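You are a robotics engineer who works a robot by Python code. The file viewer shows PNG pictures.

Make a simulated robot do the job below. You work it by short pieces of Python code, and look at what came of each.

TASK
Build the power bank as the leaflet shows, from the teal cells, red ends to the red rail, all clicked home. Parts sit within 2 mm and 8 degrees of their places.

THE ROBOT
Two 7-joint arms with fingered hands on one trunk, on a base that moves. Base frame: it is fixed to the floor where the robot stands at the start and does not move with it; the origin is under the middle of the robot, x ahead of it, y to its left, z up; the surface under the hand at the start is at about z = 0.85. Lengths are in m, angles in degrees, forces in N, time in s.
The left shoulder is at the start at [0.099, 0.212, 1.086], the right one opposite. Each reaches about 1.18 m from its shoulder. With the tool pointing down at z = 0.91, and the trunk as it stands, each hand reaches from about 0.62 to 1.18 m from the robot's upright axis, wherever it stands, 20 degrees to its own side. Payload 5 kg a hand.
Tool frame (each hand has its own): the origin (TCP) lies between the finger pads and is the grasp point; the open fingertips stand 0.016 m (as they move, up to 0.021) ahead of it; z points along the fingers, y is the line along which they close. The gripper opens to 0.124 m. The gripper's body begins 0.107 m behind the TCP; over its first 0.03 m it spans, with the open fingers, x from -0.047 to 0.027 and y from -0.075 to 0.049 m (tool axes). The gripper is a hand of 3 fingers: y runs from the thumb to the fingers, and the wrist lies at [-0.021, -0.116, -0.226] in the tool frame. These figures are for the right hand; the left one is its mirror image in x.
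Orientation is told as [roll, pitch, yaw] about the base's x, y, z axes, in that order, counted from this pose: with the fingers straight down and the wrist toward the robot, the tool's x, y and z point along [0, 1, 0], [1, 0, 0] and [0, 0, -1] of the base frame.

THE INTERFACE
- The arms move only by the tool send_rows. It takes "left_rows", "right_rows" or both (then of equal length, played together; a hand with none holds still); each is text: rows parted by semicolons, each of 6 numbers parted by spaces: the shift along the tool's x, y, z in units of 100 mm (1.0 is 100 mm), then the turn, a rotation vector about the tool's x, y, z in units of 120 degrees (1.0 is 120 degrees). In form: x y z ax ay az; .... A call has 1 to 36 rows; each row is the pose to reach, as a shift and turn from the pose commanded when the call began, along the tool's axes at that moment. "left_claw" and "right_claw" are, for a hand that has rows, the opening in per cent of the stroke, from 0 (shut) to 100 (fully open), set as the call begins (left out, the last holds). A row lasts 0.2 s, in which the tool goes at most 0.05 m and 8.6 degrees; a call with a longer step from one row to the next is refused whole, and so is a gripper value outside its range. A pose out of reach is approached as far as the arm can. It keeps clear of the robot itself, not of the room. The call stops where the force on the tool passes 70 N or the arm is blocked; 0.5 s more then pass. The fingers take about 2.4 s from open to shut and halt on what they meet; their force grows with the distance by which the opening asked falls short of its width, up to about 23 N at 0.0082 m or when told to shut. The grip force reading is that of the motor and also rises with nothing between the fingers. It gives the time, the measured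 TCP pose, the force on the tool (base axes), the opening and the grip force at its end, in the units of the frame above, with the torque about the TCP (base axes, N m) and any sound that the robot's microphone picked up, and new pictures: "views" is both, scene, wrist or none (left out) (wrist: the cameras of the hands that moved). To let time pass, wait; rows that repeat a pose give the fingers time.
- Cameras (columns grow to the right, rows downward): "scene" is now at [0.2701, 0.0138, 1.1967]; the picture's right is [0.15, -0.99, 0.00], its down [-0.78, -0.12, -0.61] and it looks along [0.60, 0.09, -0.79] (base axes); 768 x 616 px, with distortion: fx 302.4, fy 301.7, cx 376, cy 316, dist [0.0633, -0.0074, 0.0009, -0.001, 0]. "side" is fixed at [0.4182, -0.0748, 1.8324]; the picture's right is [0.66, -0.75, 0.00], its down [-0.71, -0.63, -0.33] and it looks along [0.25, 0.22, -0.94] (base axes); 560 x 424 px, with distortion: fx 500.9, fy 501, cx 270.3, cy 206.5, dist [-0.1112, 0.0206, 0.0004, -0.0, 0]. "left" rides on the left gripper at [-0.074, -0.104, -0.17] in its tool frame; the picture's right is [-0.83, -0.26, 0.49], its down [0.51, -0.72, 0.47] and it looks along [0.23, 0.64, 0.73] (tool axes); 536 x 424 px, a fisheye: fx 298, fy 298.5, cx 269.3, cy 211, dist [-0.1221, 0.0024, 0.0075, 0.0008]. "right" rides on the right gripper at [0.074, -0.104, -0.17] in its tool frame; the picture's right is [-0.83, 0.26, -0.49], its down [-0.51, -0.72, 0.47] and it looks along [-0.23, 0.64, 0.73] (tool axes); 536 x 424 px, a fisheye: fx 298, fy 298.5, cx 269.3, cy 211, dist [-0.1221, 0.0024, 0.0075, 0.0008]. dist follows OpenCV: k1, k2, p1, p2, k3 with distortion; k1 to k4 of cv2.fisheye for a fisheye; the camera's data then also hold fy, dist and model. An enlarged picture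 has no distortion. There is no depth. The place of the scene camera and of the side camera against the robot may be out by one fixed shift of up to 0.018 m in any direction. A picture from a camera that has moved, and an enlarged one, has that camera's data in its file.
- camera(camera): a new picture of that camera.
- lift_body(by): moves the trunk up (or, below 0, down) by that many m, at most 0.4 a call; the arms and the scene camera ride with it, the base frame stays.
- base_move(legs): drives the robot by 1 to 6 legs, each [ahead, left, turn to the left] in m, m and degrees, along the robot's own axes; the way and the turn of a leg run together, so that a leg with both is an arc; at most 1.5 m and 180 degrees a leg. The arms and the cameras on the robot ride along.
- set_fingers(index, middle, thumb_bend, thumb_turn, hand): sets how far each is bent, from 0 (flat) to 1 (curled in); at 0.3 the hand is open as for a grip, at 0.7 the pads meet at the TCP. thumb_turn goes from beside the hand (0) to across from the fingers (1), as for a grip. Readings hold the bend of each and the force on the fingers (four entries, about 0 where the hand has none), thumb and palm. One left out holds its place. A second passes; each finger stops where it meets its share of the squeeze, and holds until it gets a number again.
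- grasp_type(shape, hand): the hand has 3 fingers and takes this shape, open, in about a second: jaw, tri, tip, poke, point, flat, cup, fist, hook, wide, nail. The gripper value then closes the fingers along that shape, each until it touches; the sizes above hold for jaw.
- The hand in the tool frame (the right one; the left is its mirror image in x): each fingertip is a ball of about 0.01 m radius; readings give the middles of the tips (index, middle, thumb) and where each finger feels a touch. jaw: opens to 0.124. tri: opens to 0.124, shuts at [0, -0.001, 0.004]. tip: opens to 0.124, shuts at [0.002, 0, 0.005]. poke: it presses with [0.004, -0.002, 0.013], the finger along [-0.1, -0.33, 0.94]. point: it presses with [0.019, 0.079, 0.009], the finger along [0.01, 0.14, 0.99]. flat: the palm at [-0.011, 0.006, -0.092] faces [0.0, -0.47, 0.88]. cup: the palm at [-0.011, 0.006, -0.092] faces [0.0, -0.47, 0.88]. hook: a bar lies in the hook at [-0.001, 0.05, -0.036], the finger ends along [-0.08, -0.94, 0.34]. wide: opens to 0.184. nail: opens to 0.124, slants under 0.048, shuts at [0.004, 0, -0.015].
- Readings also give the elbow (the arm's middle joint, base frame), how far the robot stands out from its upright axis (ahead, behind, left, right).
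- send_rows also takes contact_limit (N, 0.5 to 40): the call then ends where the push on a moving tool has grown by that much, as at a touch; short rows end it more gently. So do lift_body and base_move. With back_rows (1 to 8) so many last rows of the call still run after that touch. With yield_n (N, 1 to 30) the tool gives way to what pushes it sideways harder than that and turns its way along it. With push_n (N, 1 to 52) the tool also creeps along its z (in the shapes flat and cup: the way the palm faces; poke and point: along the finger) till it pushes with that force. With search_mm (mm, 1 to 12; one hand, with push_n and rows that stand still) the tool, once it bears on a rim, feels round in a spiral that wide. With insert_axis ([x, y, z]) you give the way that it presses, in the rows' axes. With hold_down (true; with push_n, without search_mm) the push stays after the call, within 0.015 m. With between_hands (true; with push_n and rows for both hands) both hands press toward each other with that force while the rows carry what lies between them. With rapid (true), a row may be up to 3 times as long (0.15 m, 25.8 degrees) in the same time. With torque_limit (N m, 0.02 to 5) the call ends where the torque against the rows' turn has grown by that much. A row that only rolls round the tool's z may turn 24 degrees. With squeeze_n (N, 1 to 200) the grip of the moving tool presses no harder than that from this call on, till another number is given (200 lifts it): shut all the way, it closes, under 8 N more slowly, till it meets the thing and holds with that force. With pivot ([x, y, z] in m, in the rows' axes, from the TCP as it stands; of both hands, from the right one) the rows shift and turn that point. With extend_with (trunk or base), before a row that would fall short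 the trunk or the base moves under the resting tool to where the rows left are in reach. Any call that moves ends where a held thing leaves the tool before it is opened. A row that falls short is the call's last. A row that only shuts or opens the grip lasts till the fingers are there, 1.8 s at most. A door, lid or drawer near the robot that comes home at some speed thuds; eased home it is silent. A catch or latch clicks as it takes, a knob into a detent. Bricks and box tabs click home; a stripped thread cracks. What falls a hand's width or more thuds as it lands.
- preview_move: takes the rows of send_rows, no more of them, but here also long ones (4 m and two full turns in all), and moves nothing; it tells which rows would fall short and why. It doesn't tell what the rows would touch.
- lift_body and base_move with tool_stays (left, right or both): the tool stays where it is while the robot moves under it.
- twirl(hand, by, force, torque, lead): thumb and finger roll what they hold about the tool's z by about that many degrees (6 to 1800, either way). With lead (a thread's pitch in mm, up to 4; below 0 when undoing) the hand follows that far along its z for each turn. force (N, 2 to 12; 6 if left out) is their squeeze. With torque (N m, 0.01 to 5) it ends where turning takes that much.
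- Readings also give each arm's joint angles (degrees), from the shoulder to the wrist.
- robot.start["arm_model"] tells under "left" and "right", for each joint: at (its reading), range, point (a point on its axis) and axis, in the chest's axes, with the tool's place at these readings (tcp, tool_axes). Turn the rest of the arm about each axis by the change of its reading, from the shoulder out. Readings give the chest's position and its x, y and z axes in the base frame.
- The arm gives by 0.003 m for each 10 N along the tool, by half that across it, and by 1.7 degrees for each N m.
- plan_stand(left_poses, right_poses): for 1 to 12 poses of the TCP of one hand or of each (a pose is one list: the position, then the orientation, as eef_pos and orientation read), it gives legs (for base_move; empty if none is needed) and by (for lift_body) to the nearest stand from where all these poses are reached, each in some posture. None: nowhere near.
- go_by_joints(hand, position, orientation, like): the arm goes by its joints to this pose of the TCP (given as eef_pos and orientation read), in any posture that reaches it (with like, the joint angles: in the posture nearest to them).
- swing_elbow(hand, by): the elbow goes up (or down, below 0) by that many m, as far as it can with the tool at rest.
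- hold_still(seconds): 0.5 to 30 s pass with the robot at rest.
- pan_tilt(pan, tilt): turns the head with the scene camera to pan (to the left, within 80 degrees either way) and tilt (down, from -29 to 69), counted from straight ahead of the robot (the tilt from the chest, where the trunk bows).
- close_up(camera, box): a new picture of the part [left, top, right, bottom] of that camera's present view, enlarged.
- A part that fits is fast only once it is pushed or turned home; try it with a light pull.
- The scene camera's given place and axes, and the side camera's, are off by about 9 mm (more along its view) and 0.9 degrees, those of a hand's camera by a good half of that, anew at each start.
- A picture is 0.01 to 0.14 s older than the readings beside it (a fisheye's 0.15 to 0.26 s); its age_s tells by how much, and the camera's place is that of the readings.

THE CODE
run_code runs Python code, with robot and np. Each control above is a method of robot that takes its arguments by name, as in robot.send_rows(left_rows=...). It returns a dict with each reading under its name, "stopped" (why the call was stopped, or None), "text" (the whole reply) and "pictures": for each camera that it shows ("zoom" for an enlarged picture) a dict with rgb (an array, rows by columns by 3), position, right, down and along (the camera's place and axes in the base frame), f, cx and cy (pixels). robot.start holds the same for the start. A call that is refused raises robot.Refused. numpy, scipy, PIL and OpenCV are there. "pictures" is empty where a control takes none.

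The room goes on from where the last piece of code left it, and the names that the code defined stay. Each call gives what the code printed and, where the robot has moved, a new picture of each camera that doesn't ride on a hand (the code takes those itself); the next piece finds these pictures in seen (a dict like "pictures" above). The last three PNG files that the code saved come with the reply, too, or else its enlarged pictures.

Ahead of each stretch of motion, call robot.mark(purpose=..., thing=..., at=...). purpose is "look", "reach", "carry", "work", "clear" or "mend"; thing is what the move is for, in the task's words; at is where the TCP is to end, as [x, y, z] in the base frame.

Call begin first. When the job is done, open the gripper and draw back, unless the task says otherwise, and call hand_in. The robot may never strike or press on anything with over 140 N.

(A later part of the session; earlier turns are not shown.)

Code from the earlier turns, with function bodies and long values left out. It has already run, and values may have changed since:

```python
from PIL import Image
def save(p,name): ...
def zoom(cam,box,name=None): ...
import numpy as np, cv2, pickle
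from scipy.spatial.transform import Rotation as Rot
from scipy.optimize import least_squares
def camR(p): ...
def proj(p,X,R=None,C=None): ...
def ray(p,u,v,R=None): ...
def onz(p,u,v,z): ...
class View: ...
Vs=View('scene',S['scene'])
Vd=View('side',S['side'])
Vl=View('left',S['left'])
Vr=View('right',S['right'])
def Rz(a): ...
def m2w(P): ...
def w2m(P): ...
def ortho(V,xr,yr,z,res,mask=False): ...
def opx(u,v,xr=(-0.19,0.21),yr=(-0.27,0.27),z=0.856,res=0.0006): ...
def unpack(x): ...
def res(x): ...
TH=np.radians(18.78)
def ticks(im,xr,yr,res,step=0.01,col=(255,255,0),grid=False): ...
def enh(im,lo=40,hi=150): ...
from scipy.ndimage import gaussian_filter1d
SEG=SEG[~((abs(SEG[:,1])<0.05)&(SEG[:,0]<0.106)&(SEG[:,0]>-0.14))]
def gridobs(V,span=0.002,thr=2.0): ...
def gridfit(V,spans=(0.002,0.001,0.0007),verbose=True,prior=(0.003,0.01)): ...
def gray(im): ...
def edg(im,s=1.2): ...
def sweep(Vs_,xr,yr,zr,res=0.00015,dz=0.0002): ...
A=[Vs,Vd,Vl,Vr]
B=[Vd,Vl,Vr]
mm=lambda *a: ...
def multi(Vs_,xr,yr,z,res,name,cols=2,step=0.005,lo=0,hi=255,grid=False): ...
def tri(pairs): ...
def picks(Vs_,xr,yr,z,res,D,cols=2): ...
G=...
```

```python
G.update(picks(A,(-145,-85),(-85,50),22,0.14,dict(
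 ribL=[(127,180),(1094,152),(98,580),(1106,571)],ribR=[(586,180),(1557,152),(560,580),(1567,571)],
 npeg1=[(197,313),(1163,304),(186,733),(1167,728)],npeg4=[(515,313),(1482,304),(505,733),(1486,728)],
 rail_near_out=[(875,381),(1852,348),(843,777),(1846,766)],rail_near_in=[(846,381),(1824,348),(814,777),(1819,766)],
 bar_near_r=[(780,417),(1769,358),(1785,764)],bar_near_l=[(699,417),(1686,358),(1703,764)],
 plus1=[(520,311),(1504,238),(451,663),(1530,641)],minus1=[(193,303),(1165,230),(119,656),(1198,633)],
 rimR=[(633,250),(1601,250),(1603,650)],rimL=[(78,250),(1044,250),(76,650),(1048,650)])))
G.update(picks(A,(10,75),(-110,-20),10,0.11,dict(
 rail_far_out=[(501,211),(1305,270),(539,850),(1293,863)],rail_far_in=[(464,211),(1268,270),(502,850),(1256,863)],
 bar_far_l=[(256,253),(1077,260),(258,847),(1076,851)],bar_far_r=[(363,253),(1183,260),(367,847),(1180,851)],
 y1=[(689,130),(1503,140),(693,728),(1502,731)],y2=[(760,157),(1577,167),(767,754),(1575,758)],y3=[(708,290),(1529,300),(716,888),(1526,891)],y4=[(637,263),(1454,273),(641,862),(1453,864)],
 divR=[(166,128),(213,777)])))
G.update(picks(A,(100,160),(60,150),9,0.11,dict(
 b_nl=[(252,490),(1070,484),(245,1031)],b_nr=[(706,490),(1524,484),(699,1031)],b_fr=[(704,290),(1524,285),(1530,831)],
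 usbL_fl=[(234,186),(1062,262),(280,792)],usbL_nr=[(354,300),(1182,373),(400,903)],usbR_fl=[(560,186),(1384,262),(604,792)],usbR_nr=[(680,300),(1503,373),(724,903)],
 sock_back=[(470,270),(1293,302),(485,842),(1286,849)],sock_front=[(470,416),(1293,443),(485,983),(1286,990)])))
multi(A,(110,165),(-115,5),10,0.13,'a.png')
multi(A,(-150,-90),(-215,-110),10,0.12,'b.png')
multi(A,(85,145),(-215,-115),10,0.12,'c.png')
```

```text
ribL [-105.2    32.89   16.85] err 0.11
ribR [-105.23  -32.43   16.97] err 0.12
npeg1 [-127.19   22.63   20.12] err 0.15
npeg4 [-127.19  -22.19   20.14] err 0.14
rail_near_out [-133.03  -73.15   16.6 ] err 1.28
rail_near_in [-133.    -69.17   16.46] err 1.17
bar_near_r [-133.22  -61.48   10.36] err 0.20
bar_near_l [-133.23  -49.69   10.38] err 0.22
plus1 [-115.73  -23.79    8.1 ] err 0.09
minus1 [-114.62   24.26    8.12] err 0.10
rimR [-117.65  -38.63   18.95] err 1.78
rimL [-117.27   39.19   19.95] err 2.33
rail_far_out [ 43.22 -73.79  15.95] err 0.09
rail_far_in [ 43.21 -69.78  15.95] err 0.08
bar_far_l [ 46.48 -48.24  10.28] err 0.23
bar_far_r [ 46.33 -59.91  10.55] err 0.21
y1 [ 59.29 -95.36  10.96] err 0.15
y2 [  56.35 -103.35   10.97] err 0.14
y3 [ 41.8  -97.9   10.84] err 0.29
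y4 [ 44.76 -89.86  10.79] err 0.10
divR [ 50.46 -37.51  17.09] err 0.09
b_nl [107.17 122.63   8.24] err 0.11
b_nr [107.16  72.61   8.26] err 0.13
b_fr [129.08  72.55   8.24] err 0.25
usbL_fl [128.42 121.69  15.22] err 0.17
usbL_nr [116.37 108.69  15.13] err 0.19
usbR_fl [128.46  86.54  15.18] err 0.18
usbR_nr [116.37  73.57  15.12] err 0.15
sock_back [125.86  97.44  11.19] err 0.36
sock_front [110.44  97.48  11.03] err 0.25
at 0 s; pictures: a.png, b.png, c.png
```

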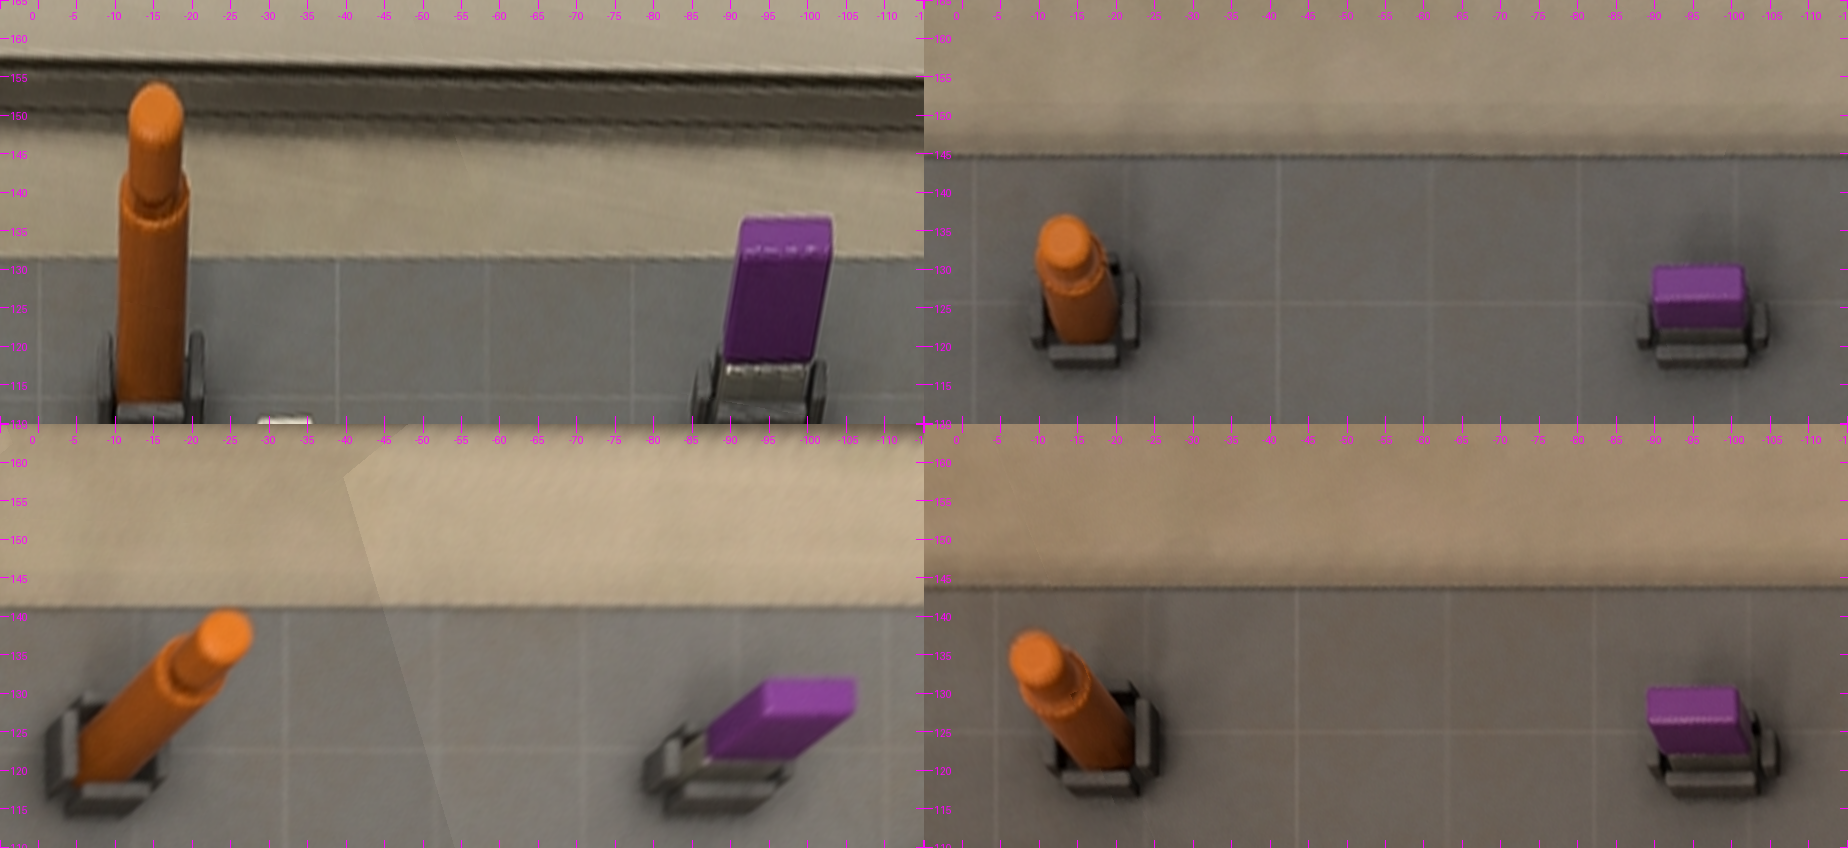

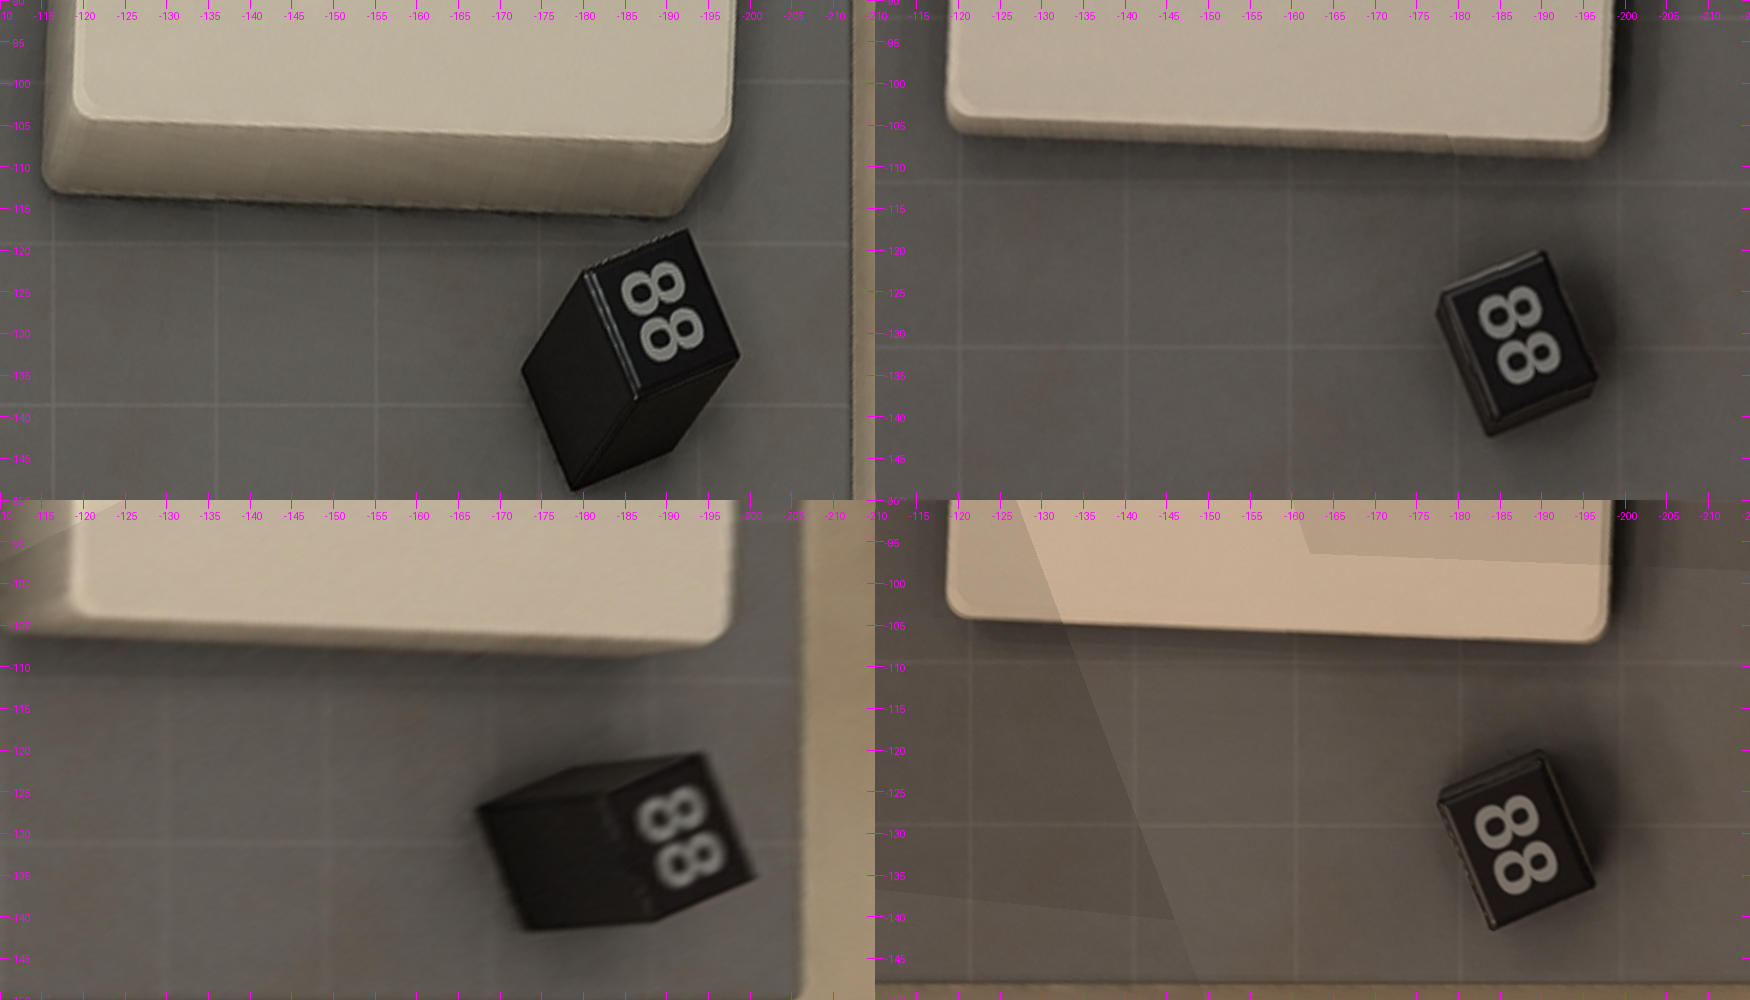

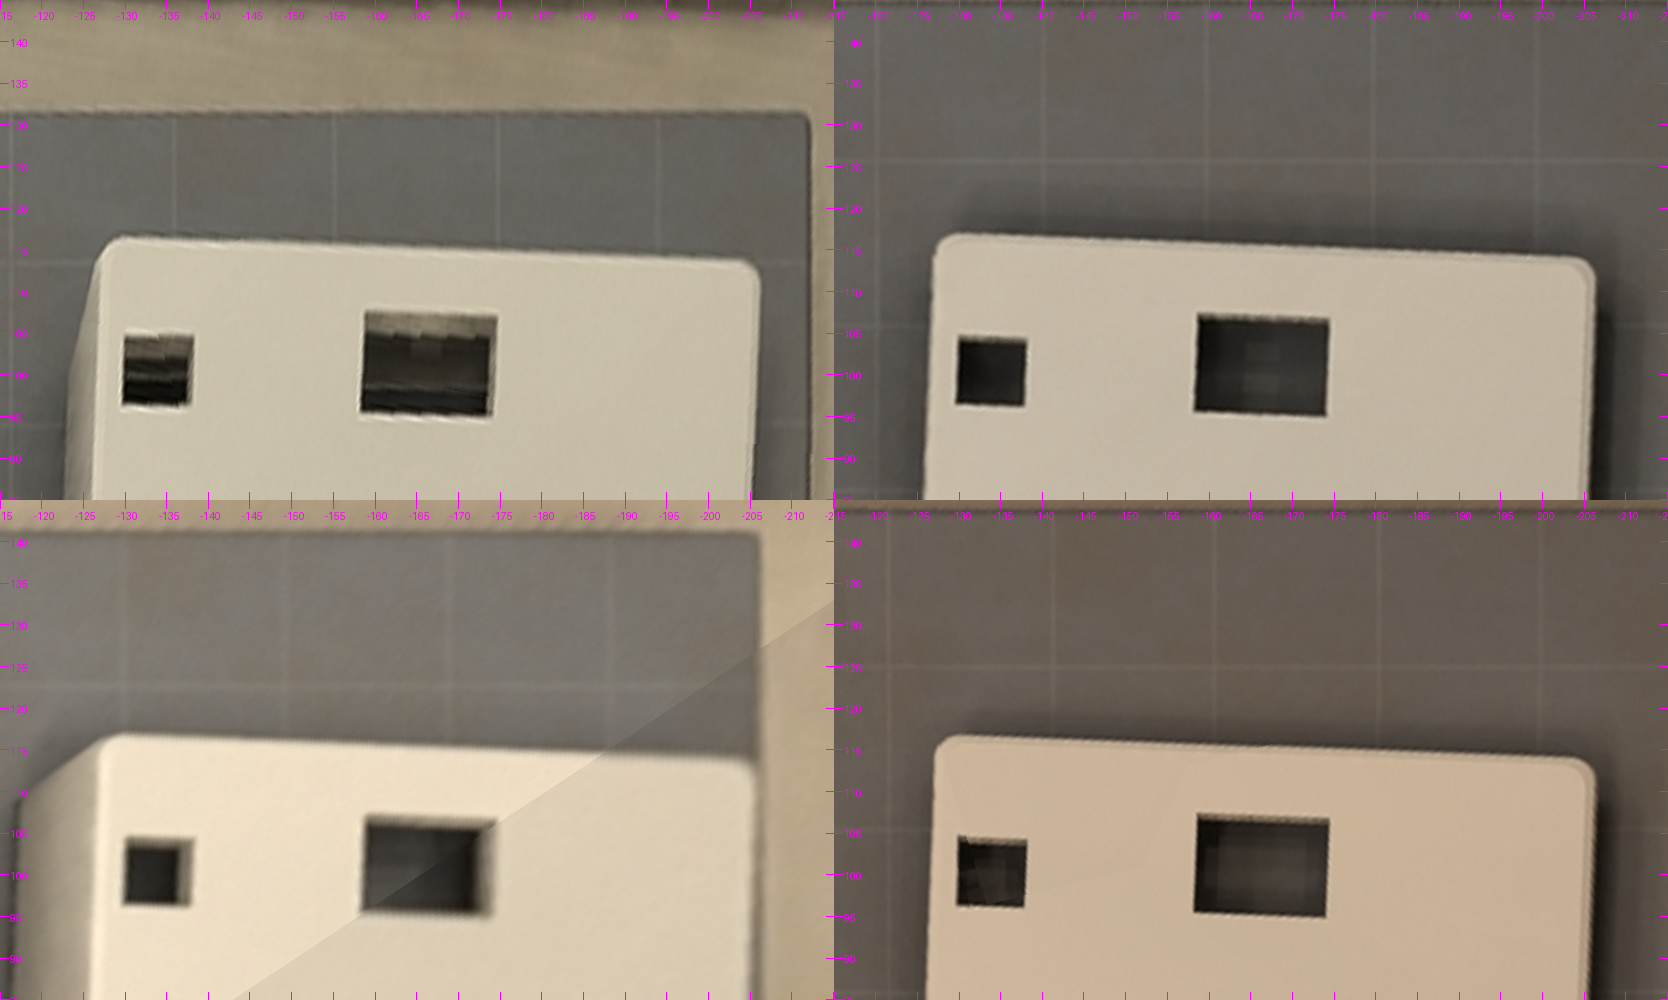

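```python
G.update(picks(A,(110,165),(-115,5),10,0.13,dict(
 but_top=[(156,111),(1064,240),(225,634),(1035,657)],fuse_top=[(786,234),(1699,283),(809,696),(1693,705)],fuse_fl=[(741,217),(1653,266),(765,679),(1648,688)],fuse_nr=[(831,251),(1745,300),(854,712),(1739,722)])))
G.update(picks(A,(-150,-90),(-215,-110),10,0.12,dict(
 d1=[(688,229),(1546,251),(705,753),(1542,751)],d2=[(740,356),(1598,378),(757,880),(1595,887-4)],d3=[(636,399),(1494,421),(653,921),(1492,929)],d4=[(583,272),(1441,294),(1438,800)],d88=[(662,311),(1519,335),(681,836),(1516,844)])))
multi(A,(-145,-95),(30,135),12,0.12,'a.png')
multi(A,(15,75),(30,135),12,0.12,'b.png')
multi([Vd,Vl,Vs],(-150,155),(115,225),10,0.22,'c.png',cols=3,step=0.01)
```

```text
but_top [128.22 -14.72  22.46] err 0.10
fuse_top [126.22 -95.85  14.63] err 0.22
fuse_fl [128.33 -90.04  14.73] err 0.18
fuse_nr [ 124.13 -101.72   14.54] err 0.30
d1 [-120.51 -190.31   13.41] err 0.73
d2 [-135.82 -196.47   13.56] err 0.32
d3 [-140.98 -184.1    13.64] err 0.14
d4 [-125.81 -177.77   13.55] err 0.20
d88 [-130.84 -187.     13.99] err 0.09
at 0 s; pictures: a.png, b.png, c.png
```

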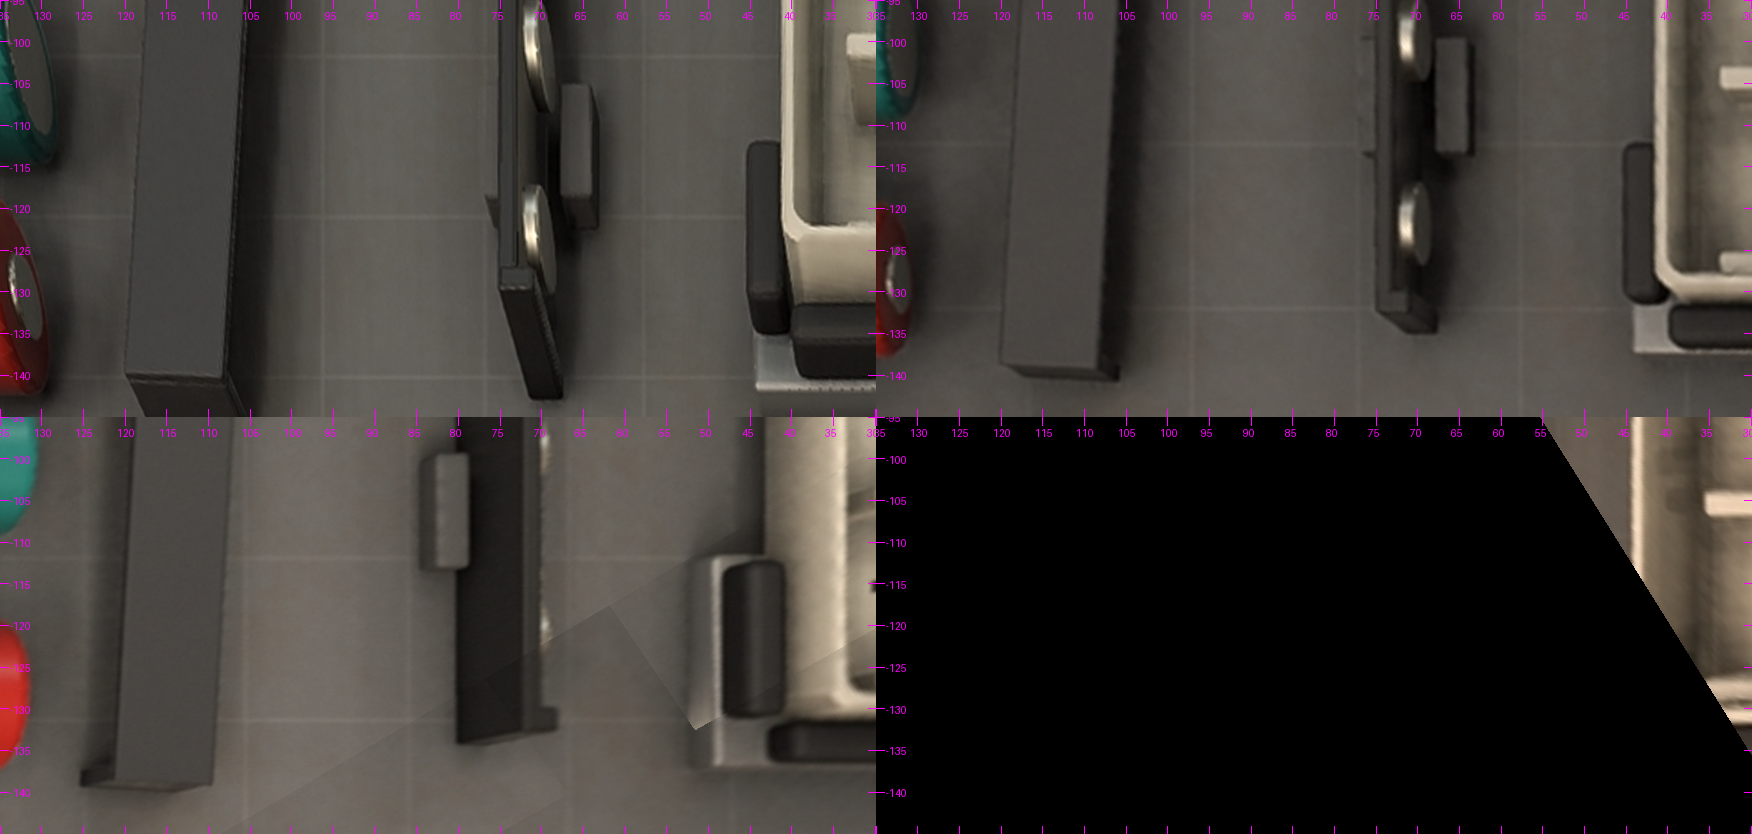

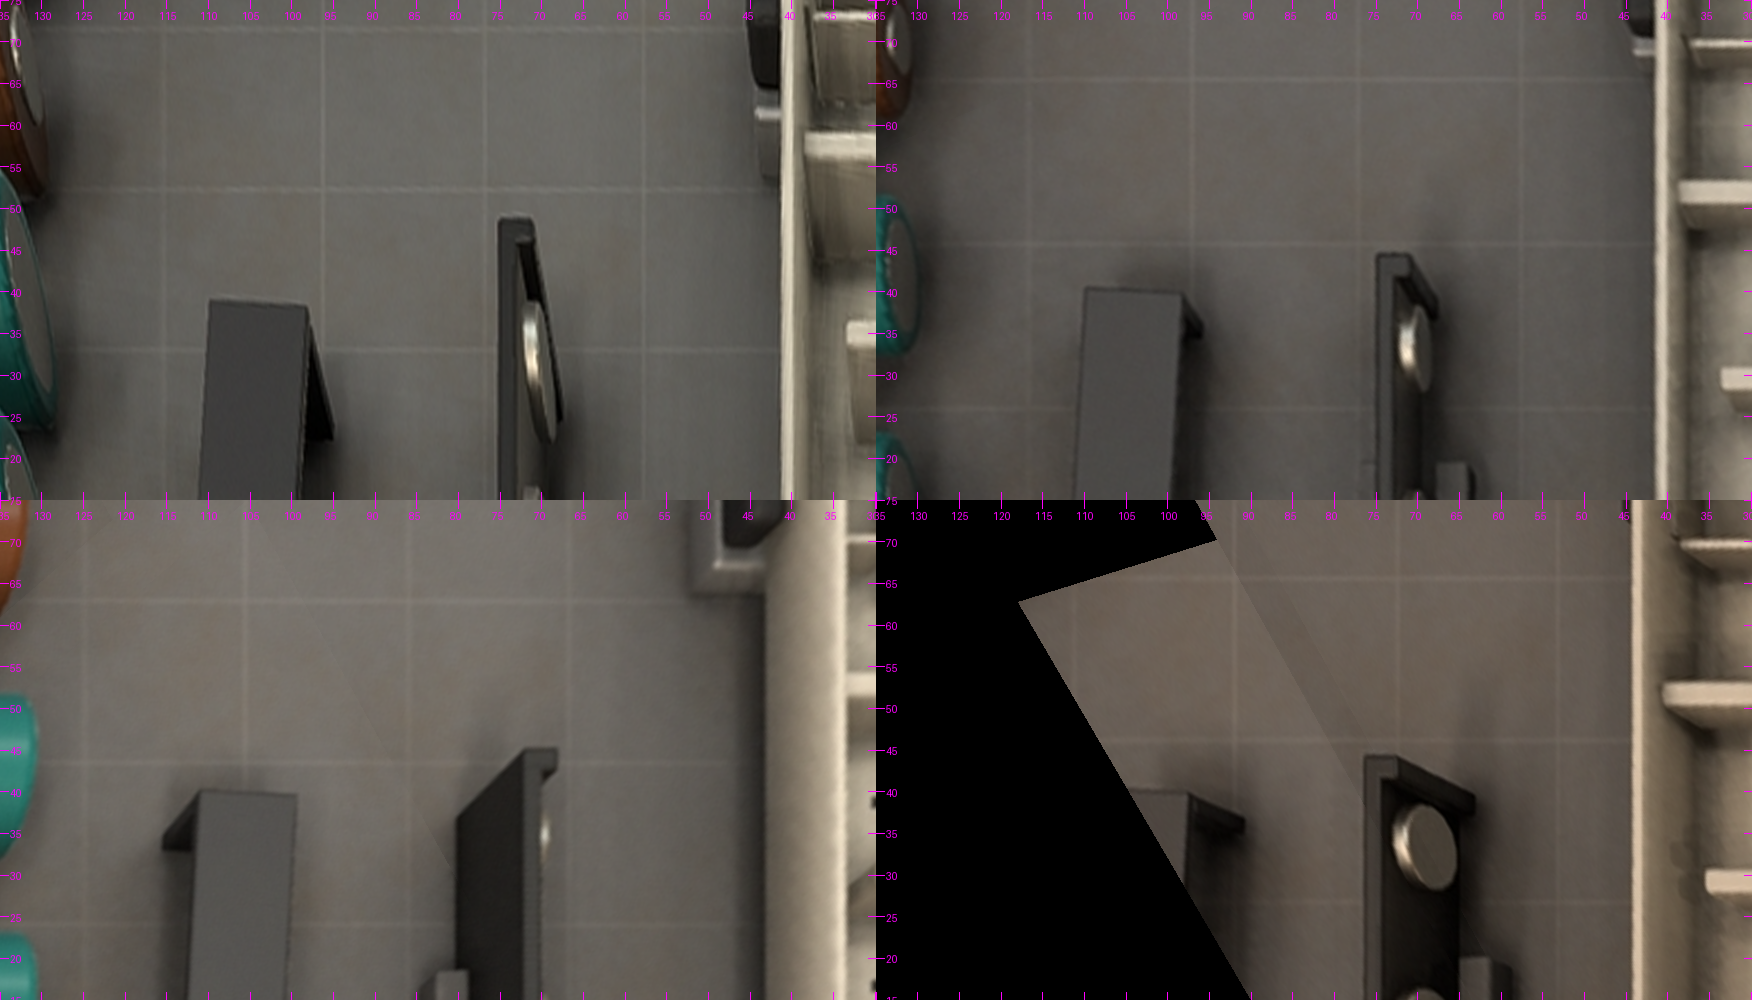

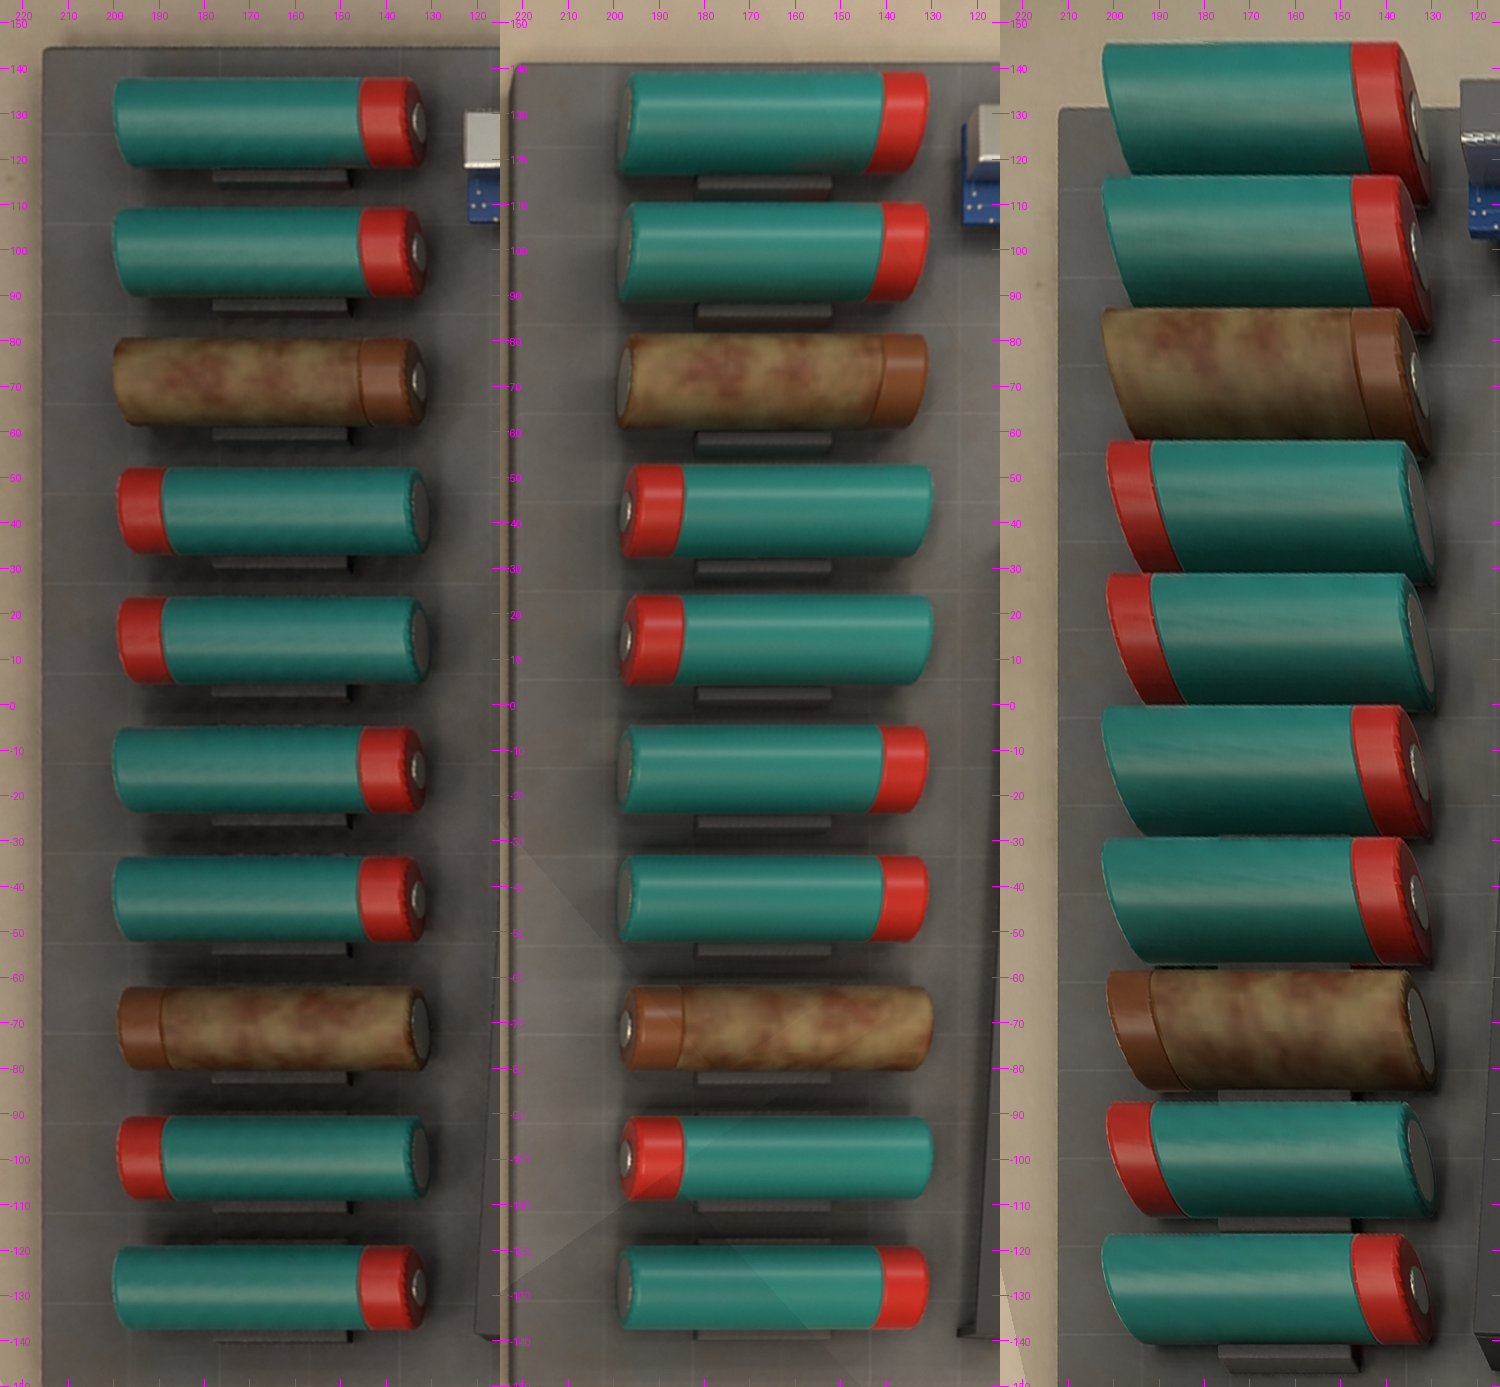

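```python
G.update(picks(A,(-145,-95),(30,135),12,0.12,dict(
 barL_nl=[(125,372),(1000,364),(115,783)],barL_nr=[(224,376),(1099,368),(214,786)],brail_no=[(500,290),(1376,311),(523,731)],brail_ni=[(533,290),(1409,311),(557,731)])))
G.update(picks(A,(15,75),(30,135),12,0.12,dict(
 barL_fl=[(209,300),(1085,288),(199,790)],barL_fr=[(307,305),(1183,292),(297,795),(1190,793)],brail_fo=[(499,217),(1376,253),(524,748),(1364,756)],brail_fi=[(532,217),(1409,253),(557,748),(1397,756)])))
G.update(picks([Vd,Vl,Vs],(-150,155),(115,225),10,0.22,dict(
 c10=[(420,121),(1416,112)],c1=[(420,1288),(1418,1294)],c4=[(420,899),(1418,899)],c2=[(421,1159),(1421,1163)],c7=[(421,511),(1421,505)]),cols=3))
print('rim',sweep(A,mm(80,94),mm(30,44),mm(15,26)))
for V in A: print(V.cam,w2m(V.C))
multi(A,(-135,-115),(-45,-20),21,0.05,'a.png',step=0.002)
multi(A,(75,95),(-45,-20),21,0.05,'b.png',step=0.002)
multi(A,(-140,-120),(-80,-45),16,0.05,'c.png',step=0.002)
```

```text
barL_nl [-138.6   120.54   10.66] err 0.21
barL_nr [-139.02  108.63   10.62] err 0.14
brail_no [-132.98   74.16   15.59] err 0.08
brail_ni [-133.01   70.2    15.67] err 0.09
barL_fl [ 41.   110.4   10.53] err 0.10
barL_fr [40.45 98.56 10.42] err 0.18
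brail_fo [43.21 74.14 15.83] err 0.12
brail_fi [43.21 70.21 15.82] err 0.12
c10 [127.71 132.5   11.5 ] err 0.31
c1 [-128.12  133.45    8.23] err 0.35
c4 [-42.8  132.82  10.  ] err 0.21
c2 [-99.77 132.78   8.87] err 0.08
c7 [ 42.16 131.94  11.22] err 0.09
rim [(np.float64(19.8), 0.44), (np.float64(15.4), 0.11), (np.float64(23.2), 0.07)]
scene [-0.4036 -0.0027  0.3213]
side [-0.2882 -0.1332  0.9561]
left [-0.1767  0.293   0.4197]
right [-0.0852 -0.1866  0.431 ]
at 0 s; pictures: a.png, b.png, c.png
```

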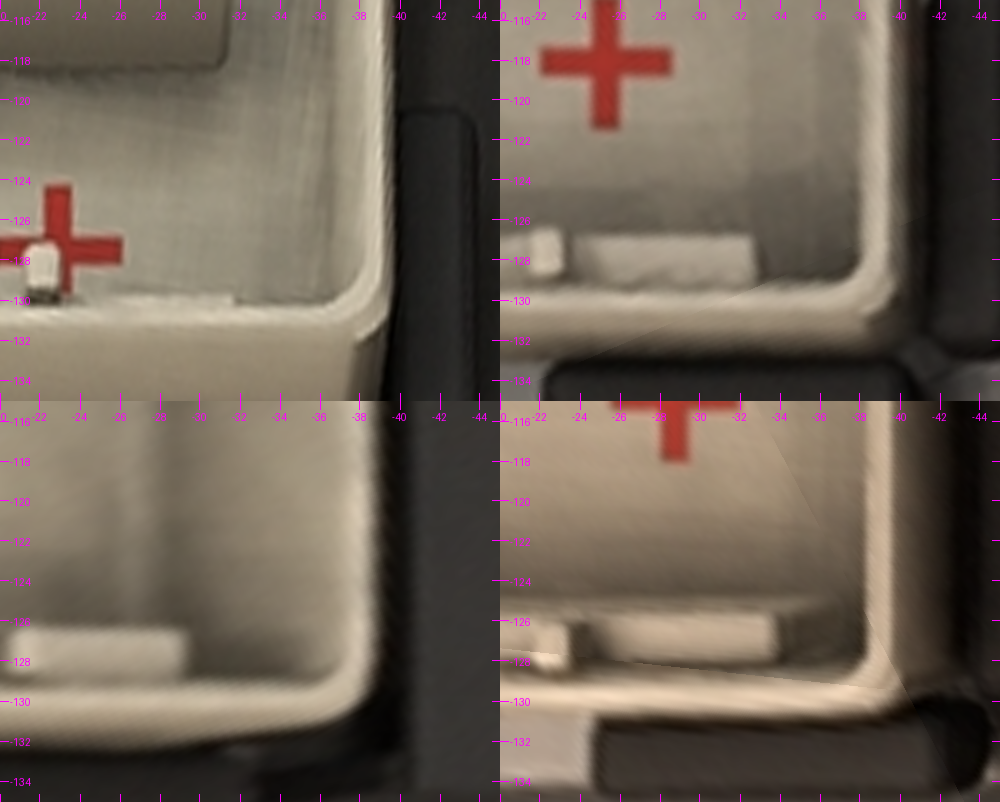

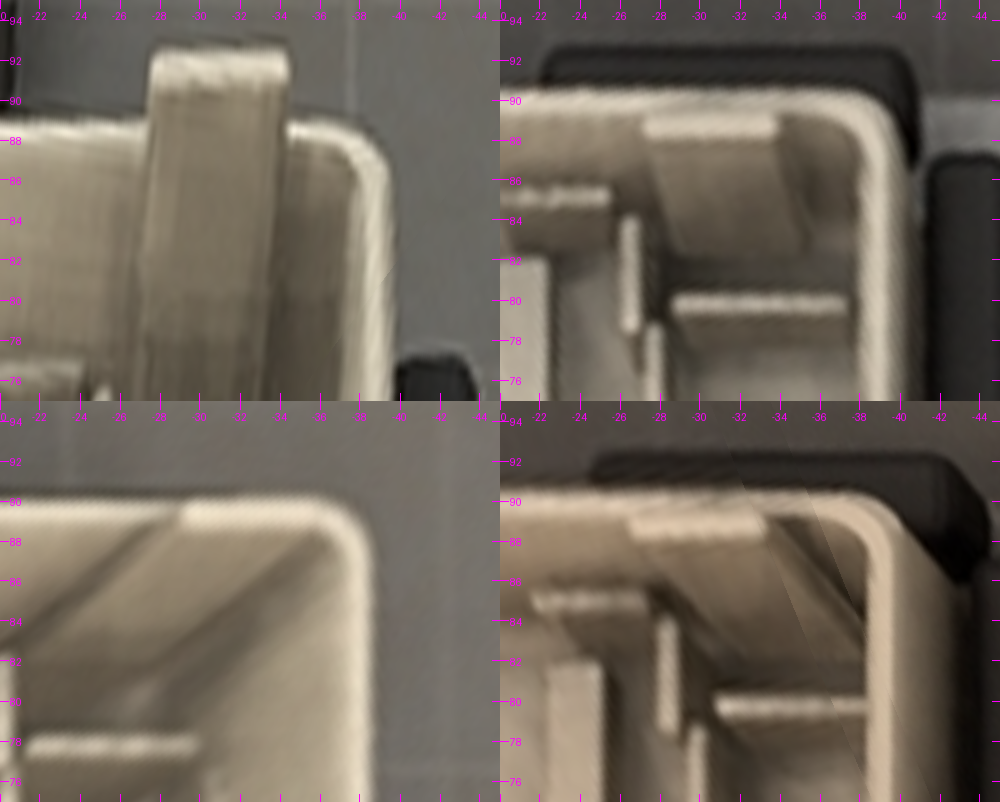

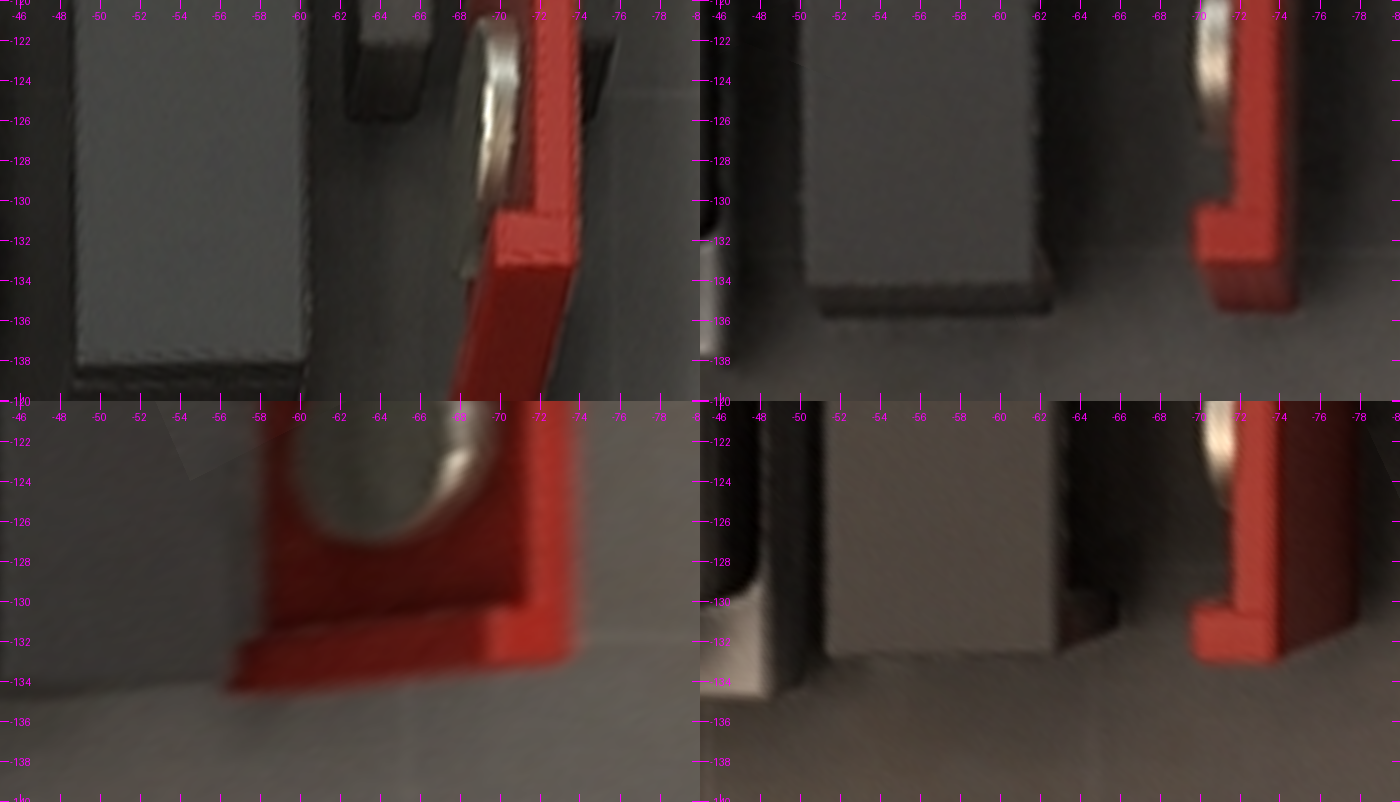

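```python
multi([Vd,Vr,Vl,Vs],(20,64),(-45,10),17,0.07,'a.png',step=0.002)
def W(x,y,z): return m2w(np.array([x,y,z])/1000)
Y0=np.degrees(TH)
def pose(x,y,z,yaw): return [float(round(v,4)) for v in W(x,y,z)]+[0,0,float(Y0+yaw)]
L=[pose(-128,165,15,-90),pose(128,165,15,-90),pose(-100,165,15,90),pose(42,165,15,90),pose(-116,0,30,-90),pose(40,0,30,-90),pose(118,97,15,0),pose(76,0,25,0)]
Rr=[pose(-45,-72,15,90),pose(-38,-35,25,90),pose(126,-96,15,0),pose(-131,-187,15,-68),pose(76,0,25,0),pose(5,-162,10,90),pose(-20,0,30,90)]
print(robot.plan_stand(left_poses=L,right_poses=Rr)['text'])
print(robot.plan_stand(left_poses=L)['text'])
print(robot.plan_stand(right_poses=Rr)['text'])
print(robot.plan_stand(left_poses=[L[i] for i in (0,1,4,5,6,7)])['text'])
import inspect
print([m for m in dir(robot) if not m.startswith('_')])
```

```text
legs: []
by: 0.0
legs: []
by: 0.0
legs: []
by: 0.0
legs: []
by: 0.0
['Refused', 'start']
at 0 s; pictures: scene, side, a.png
```

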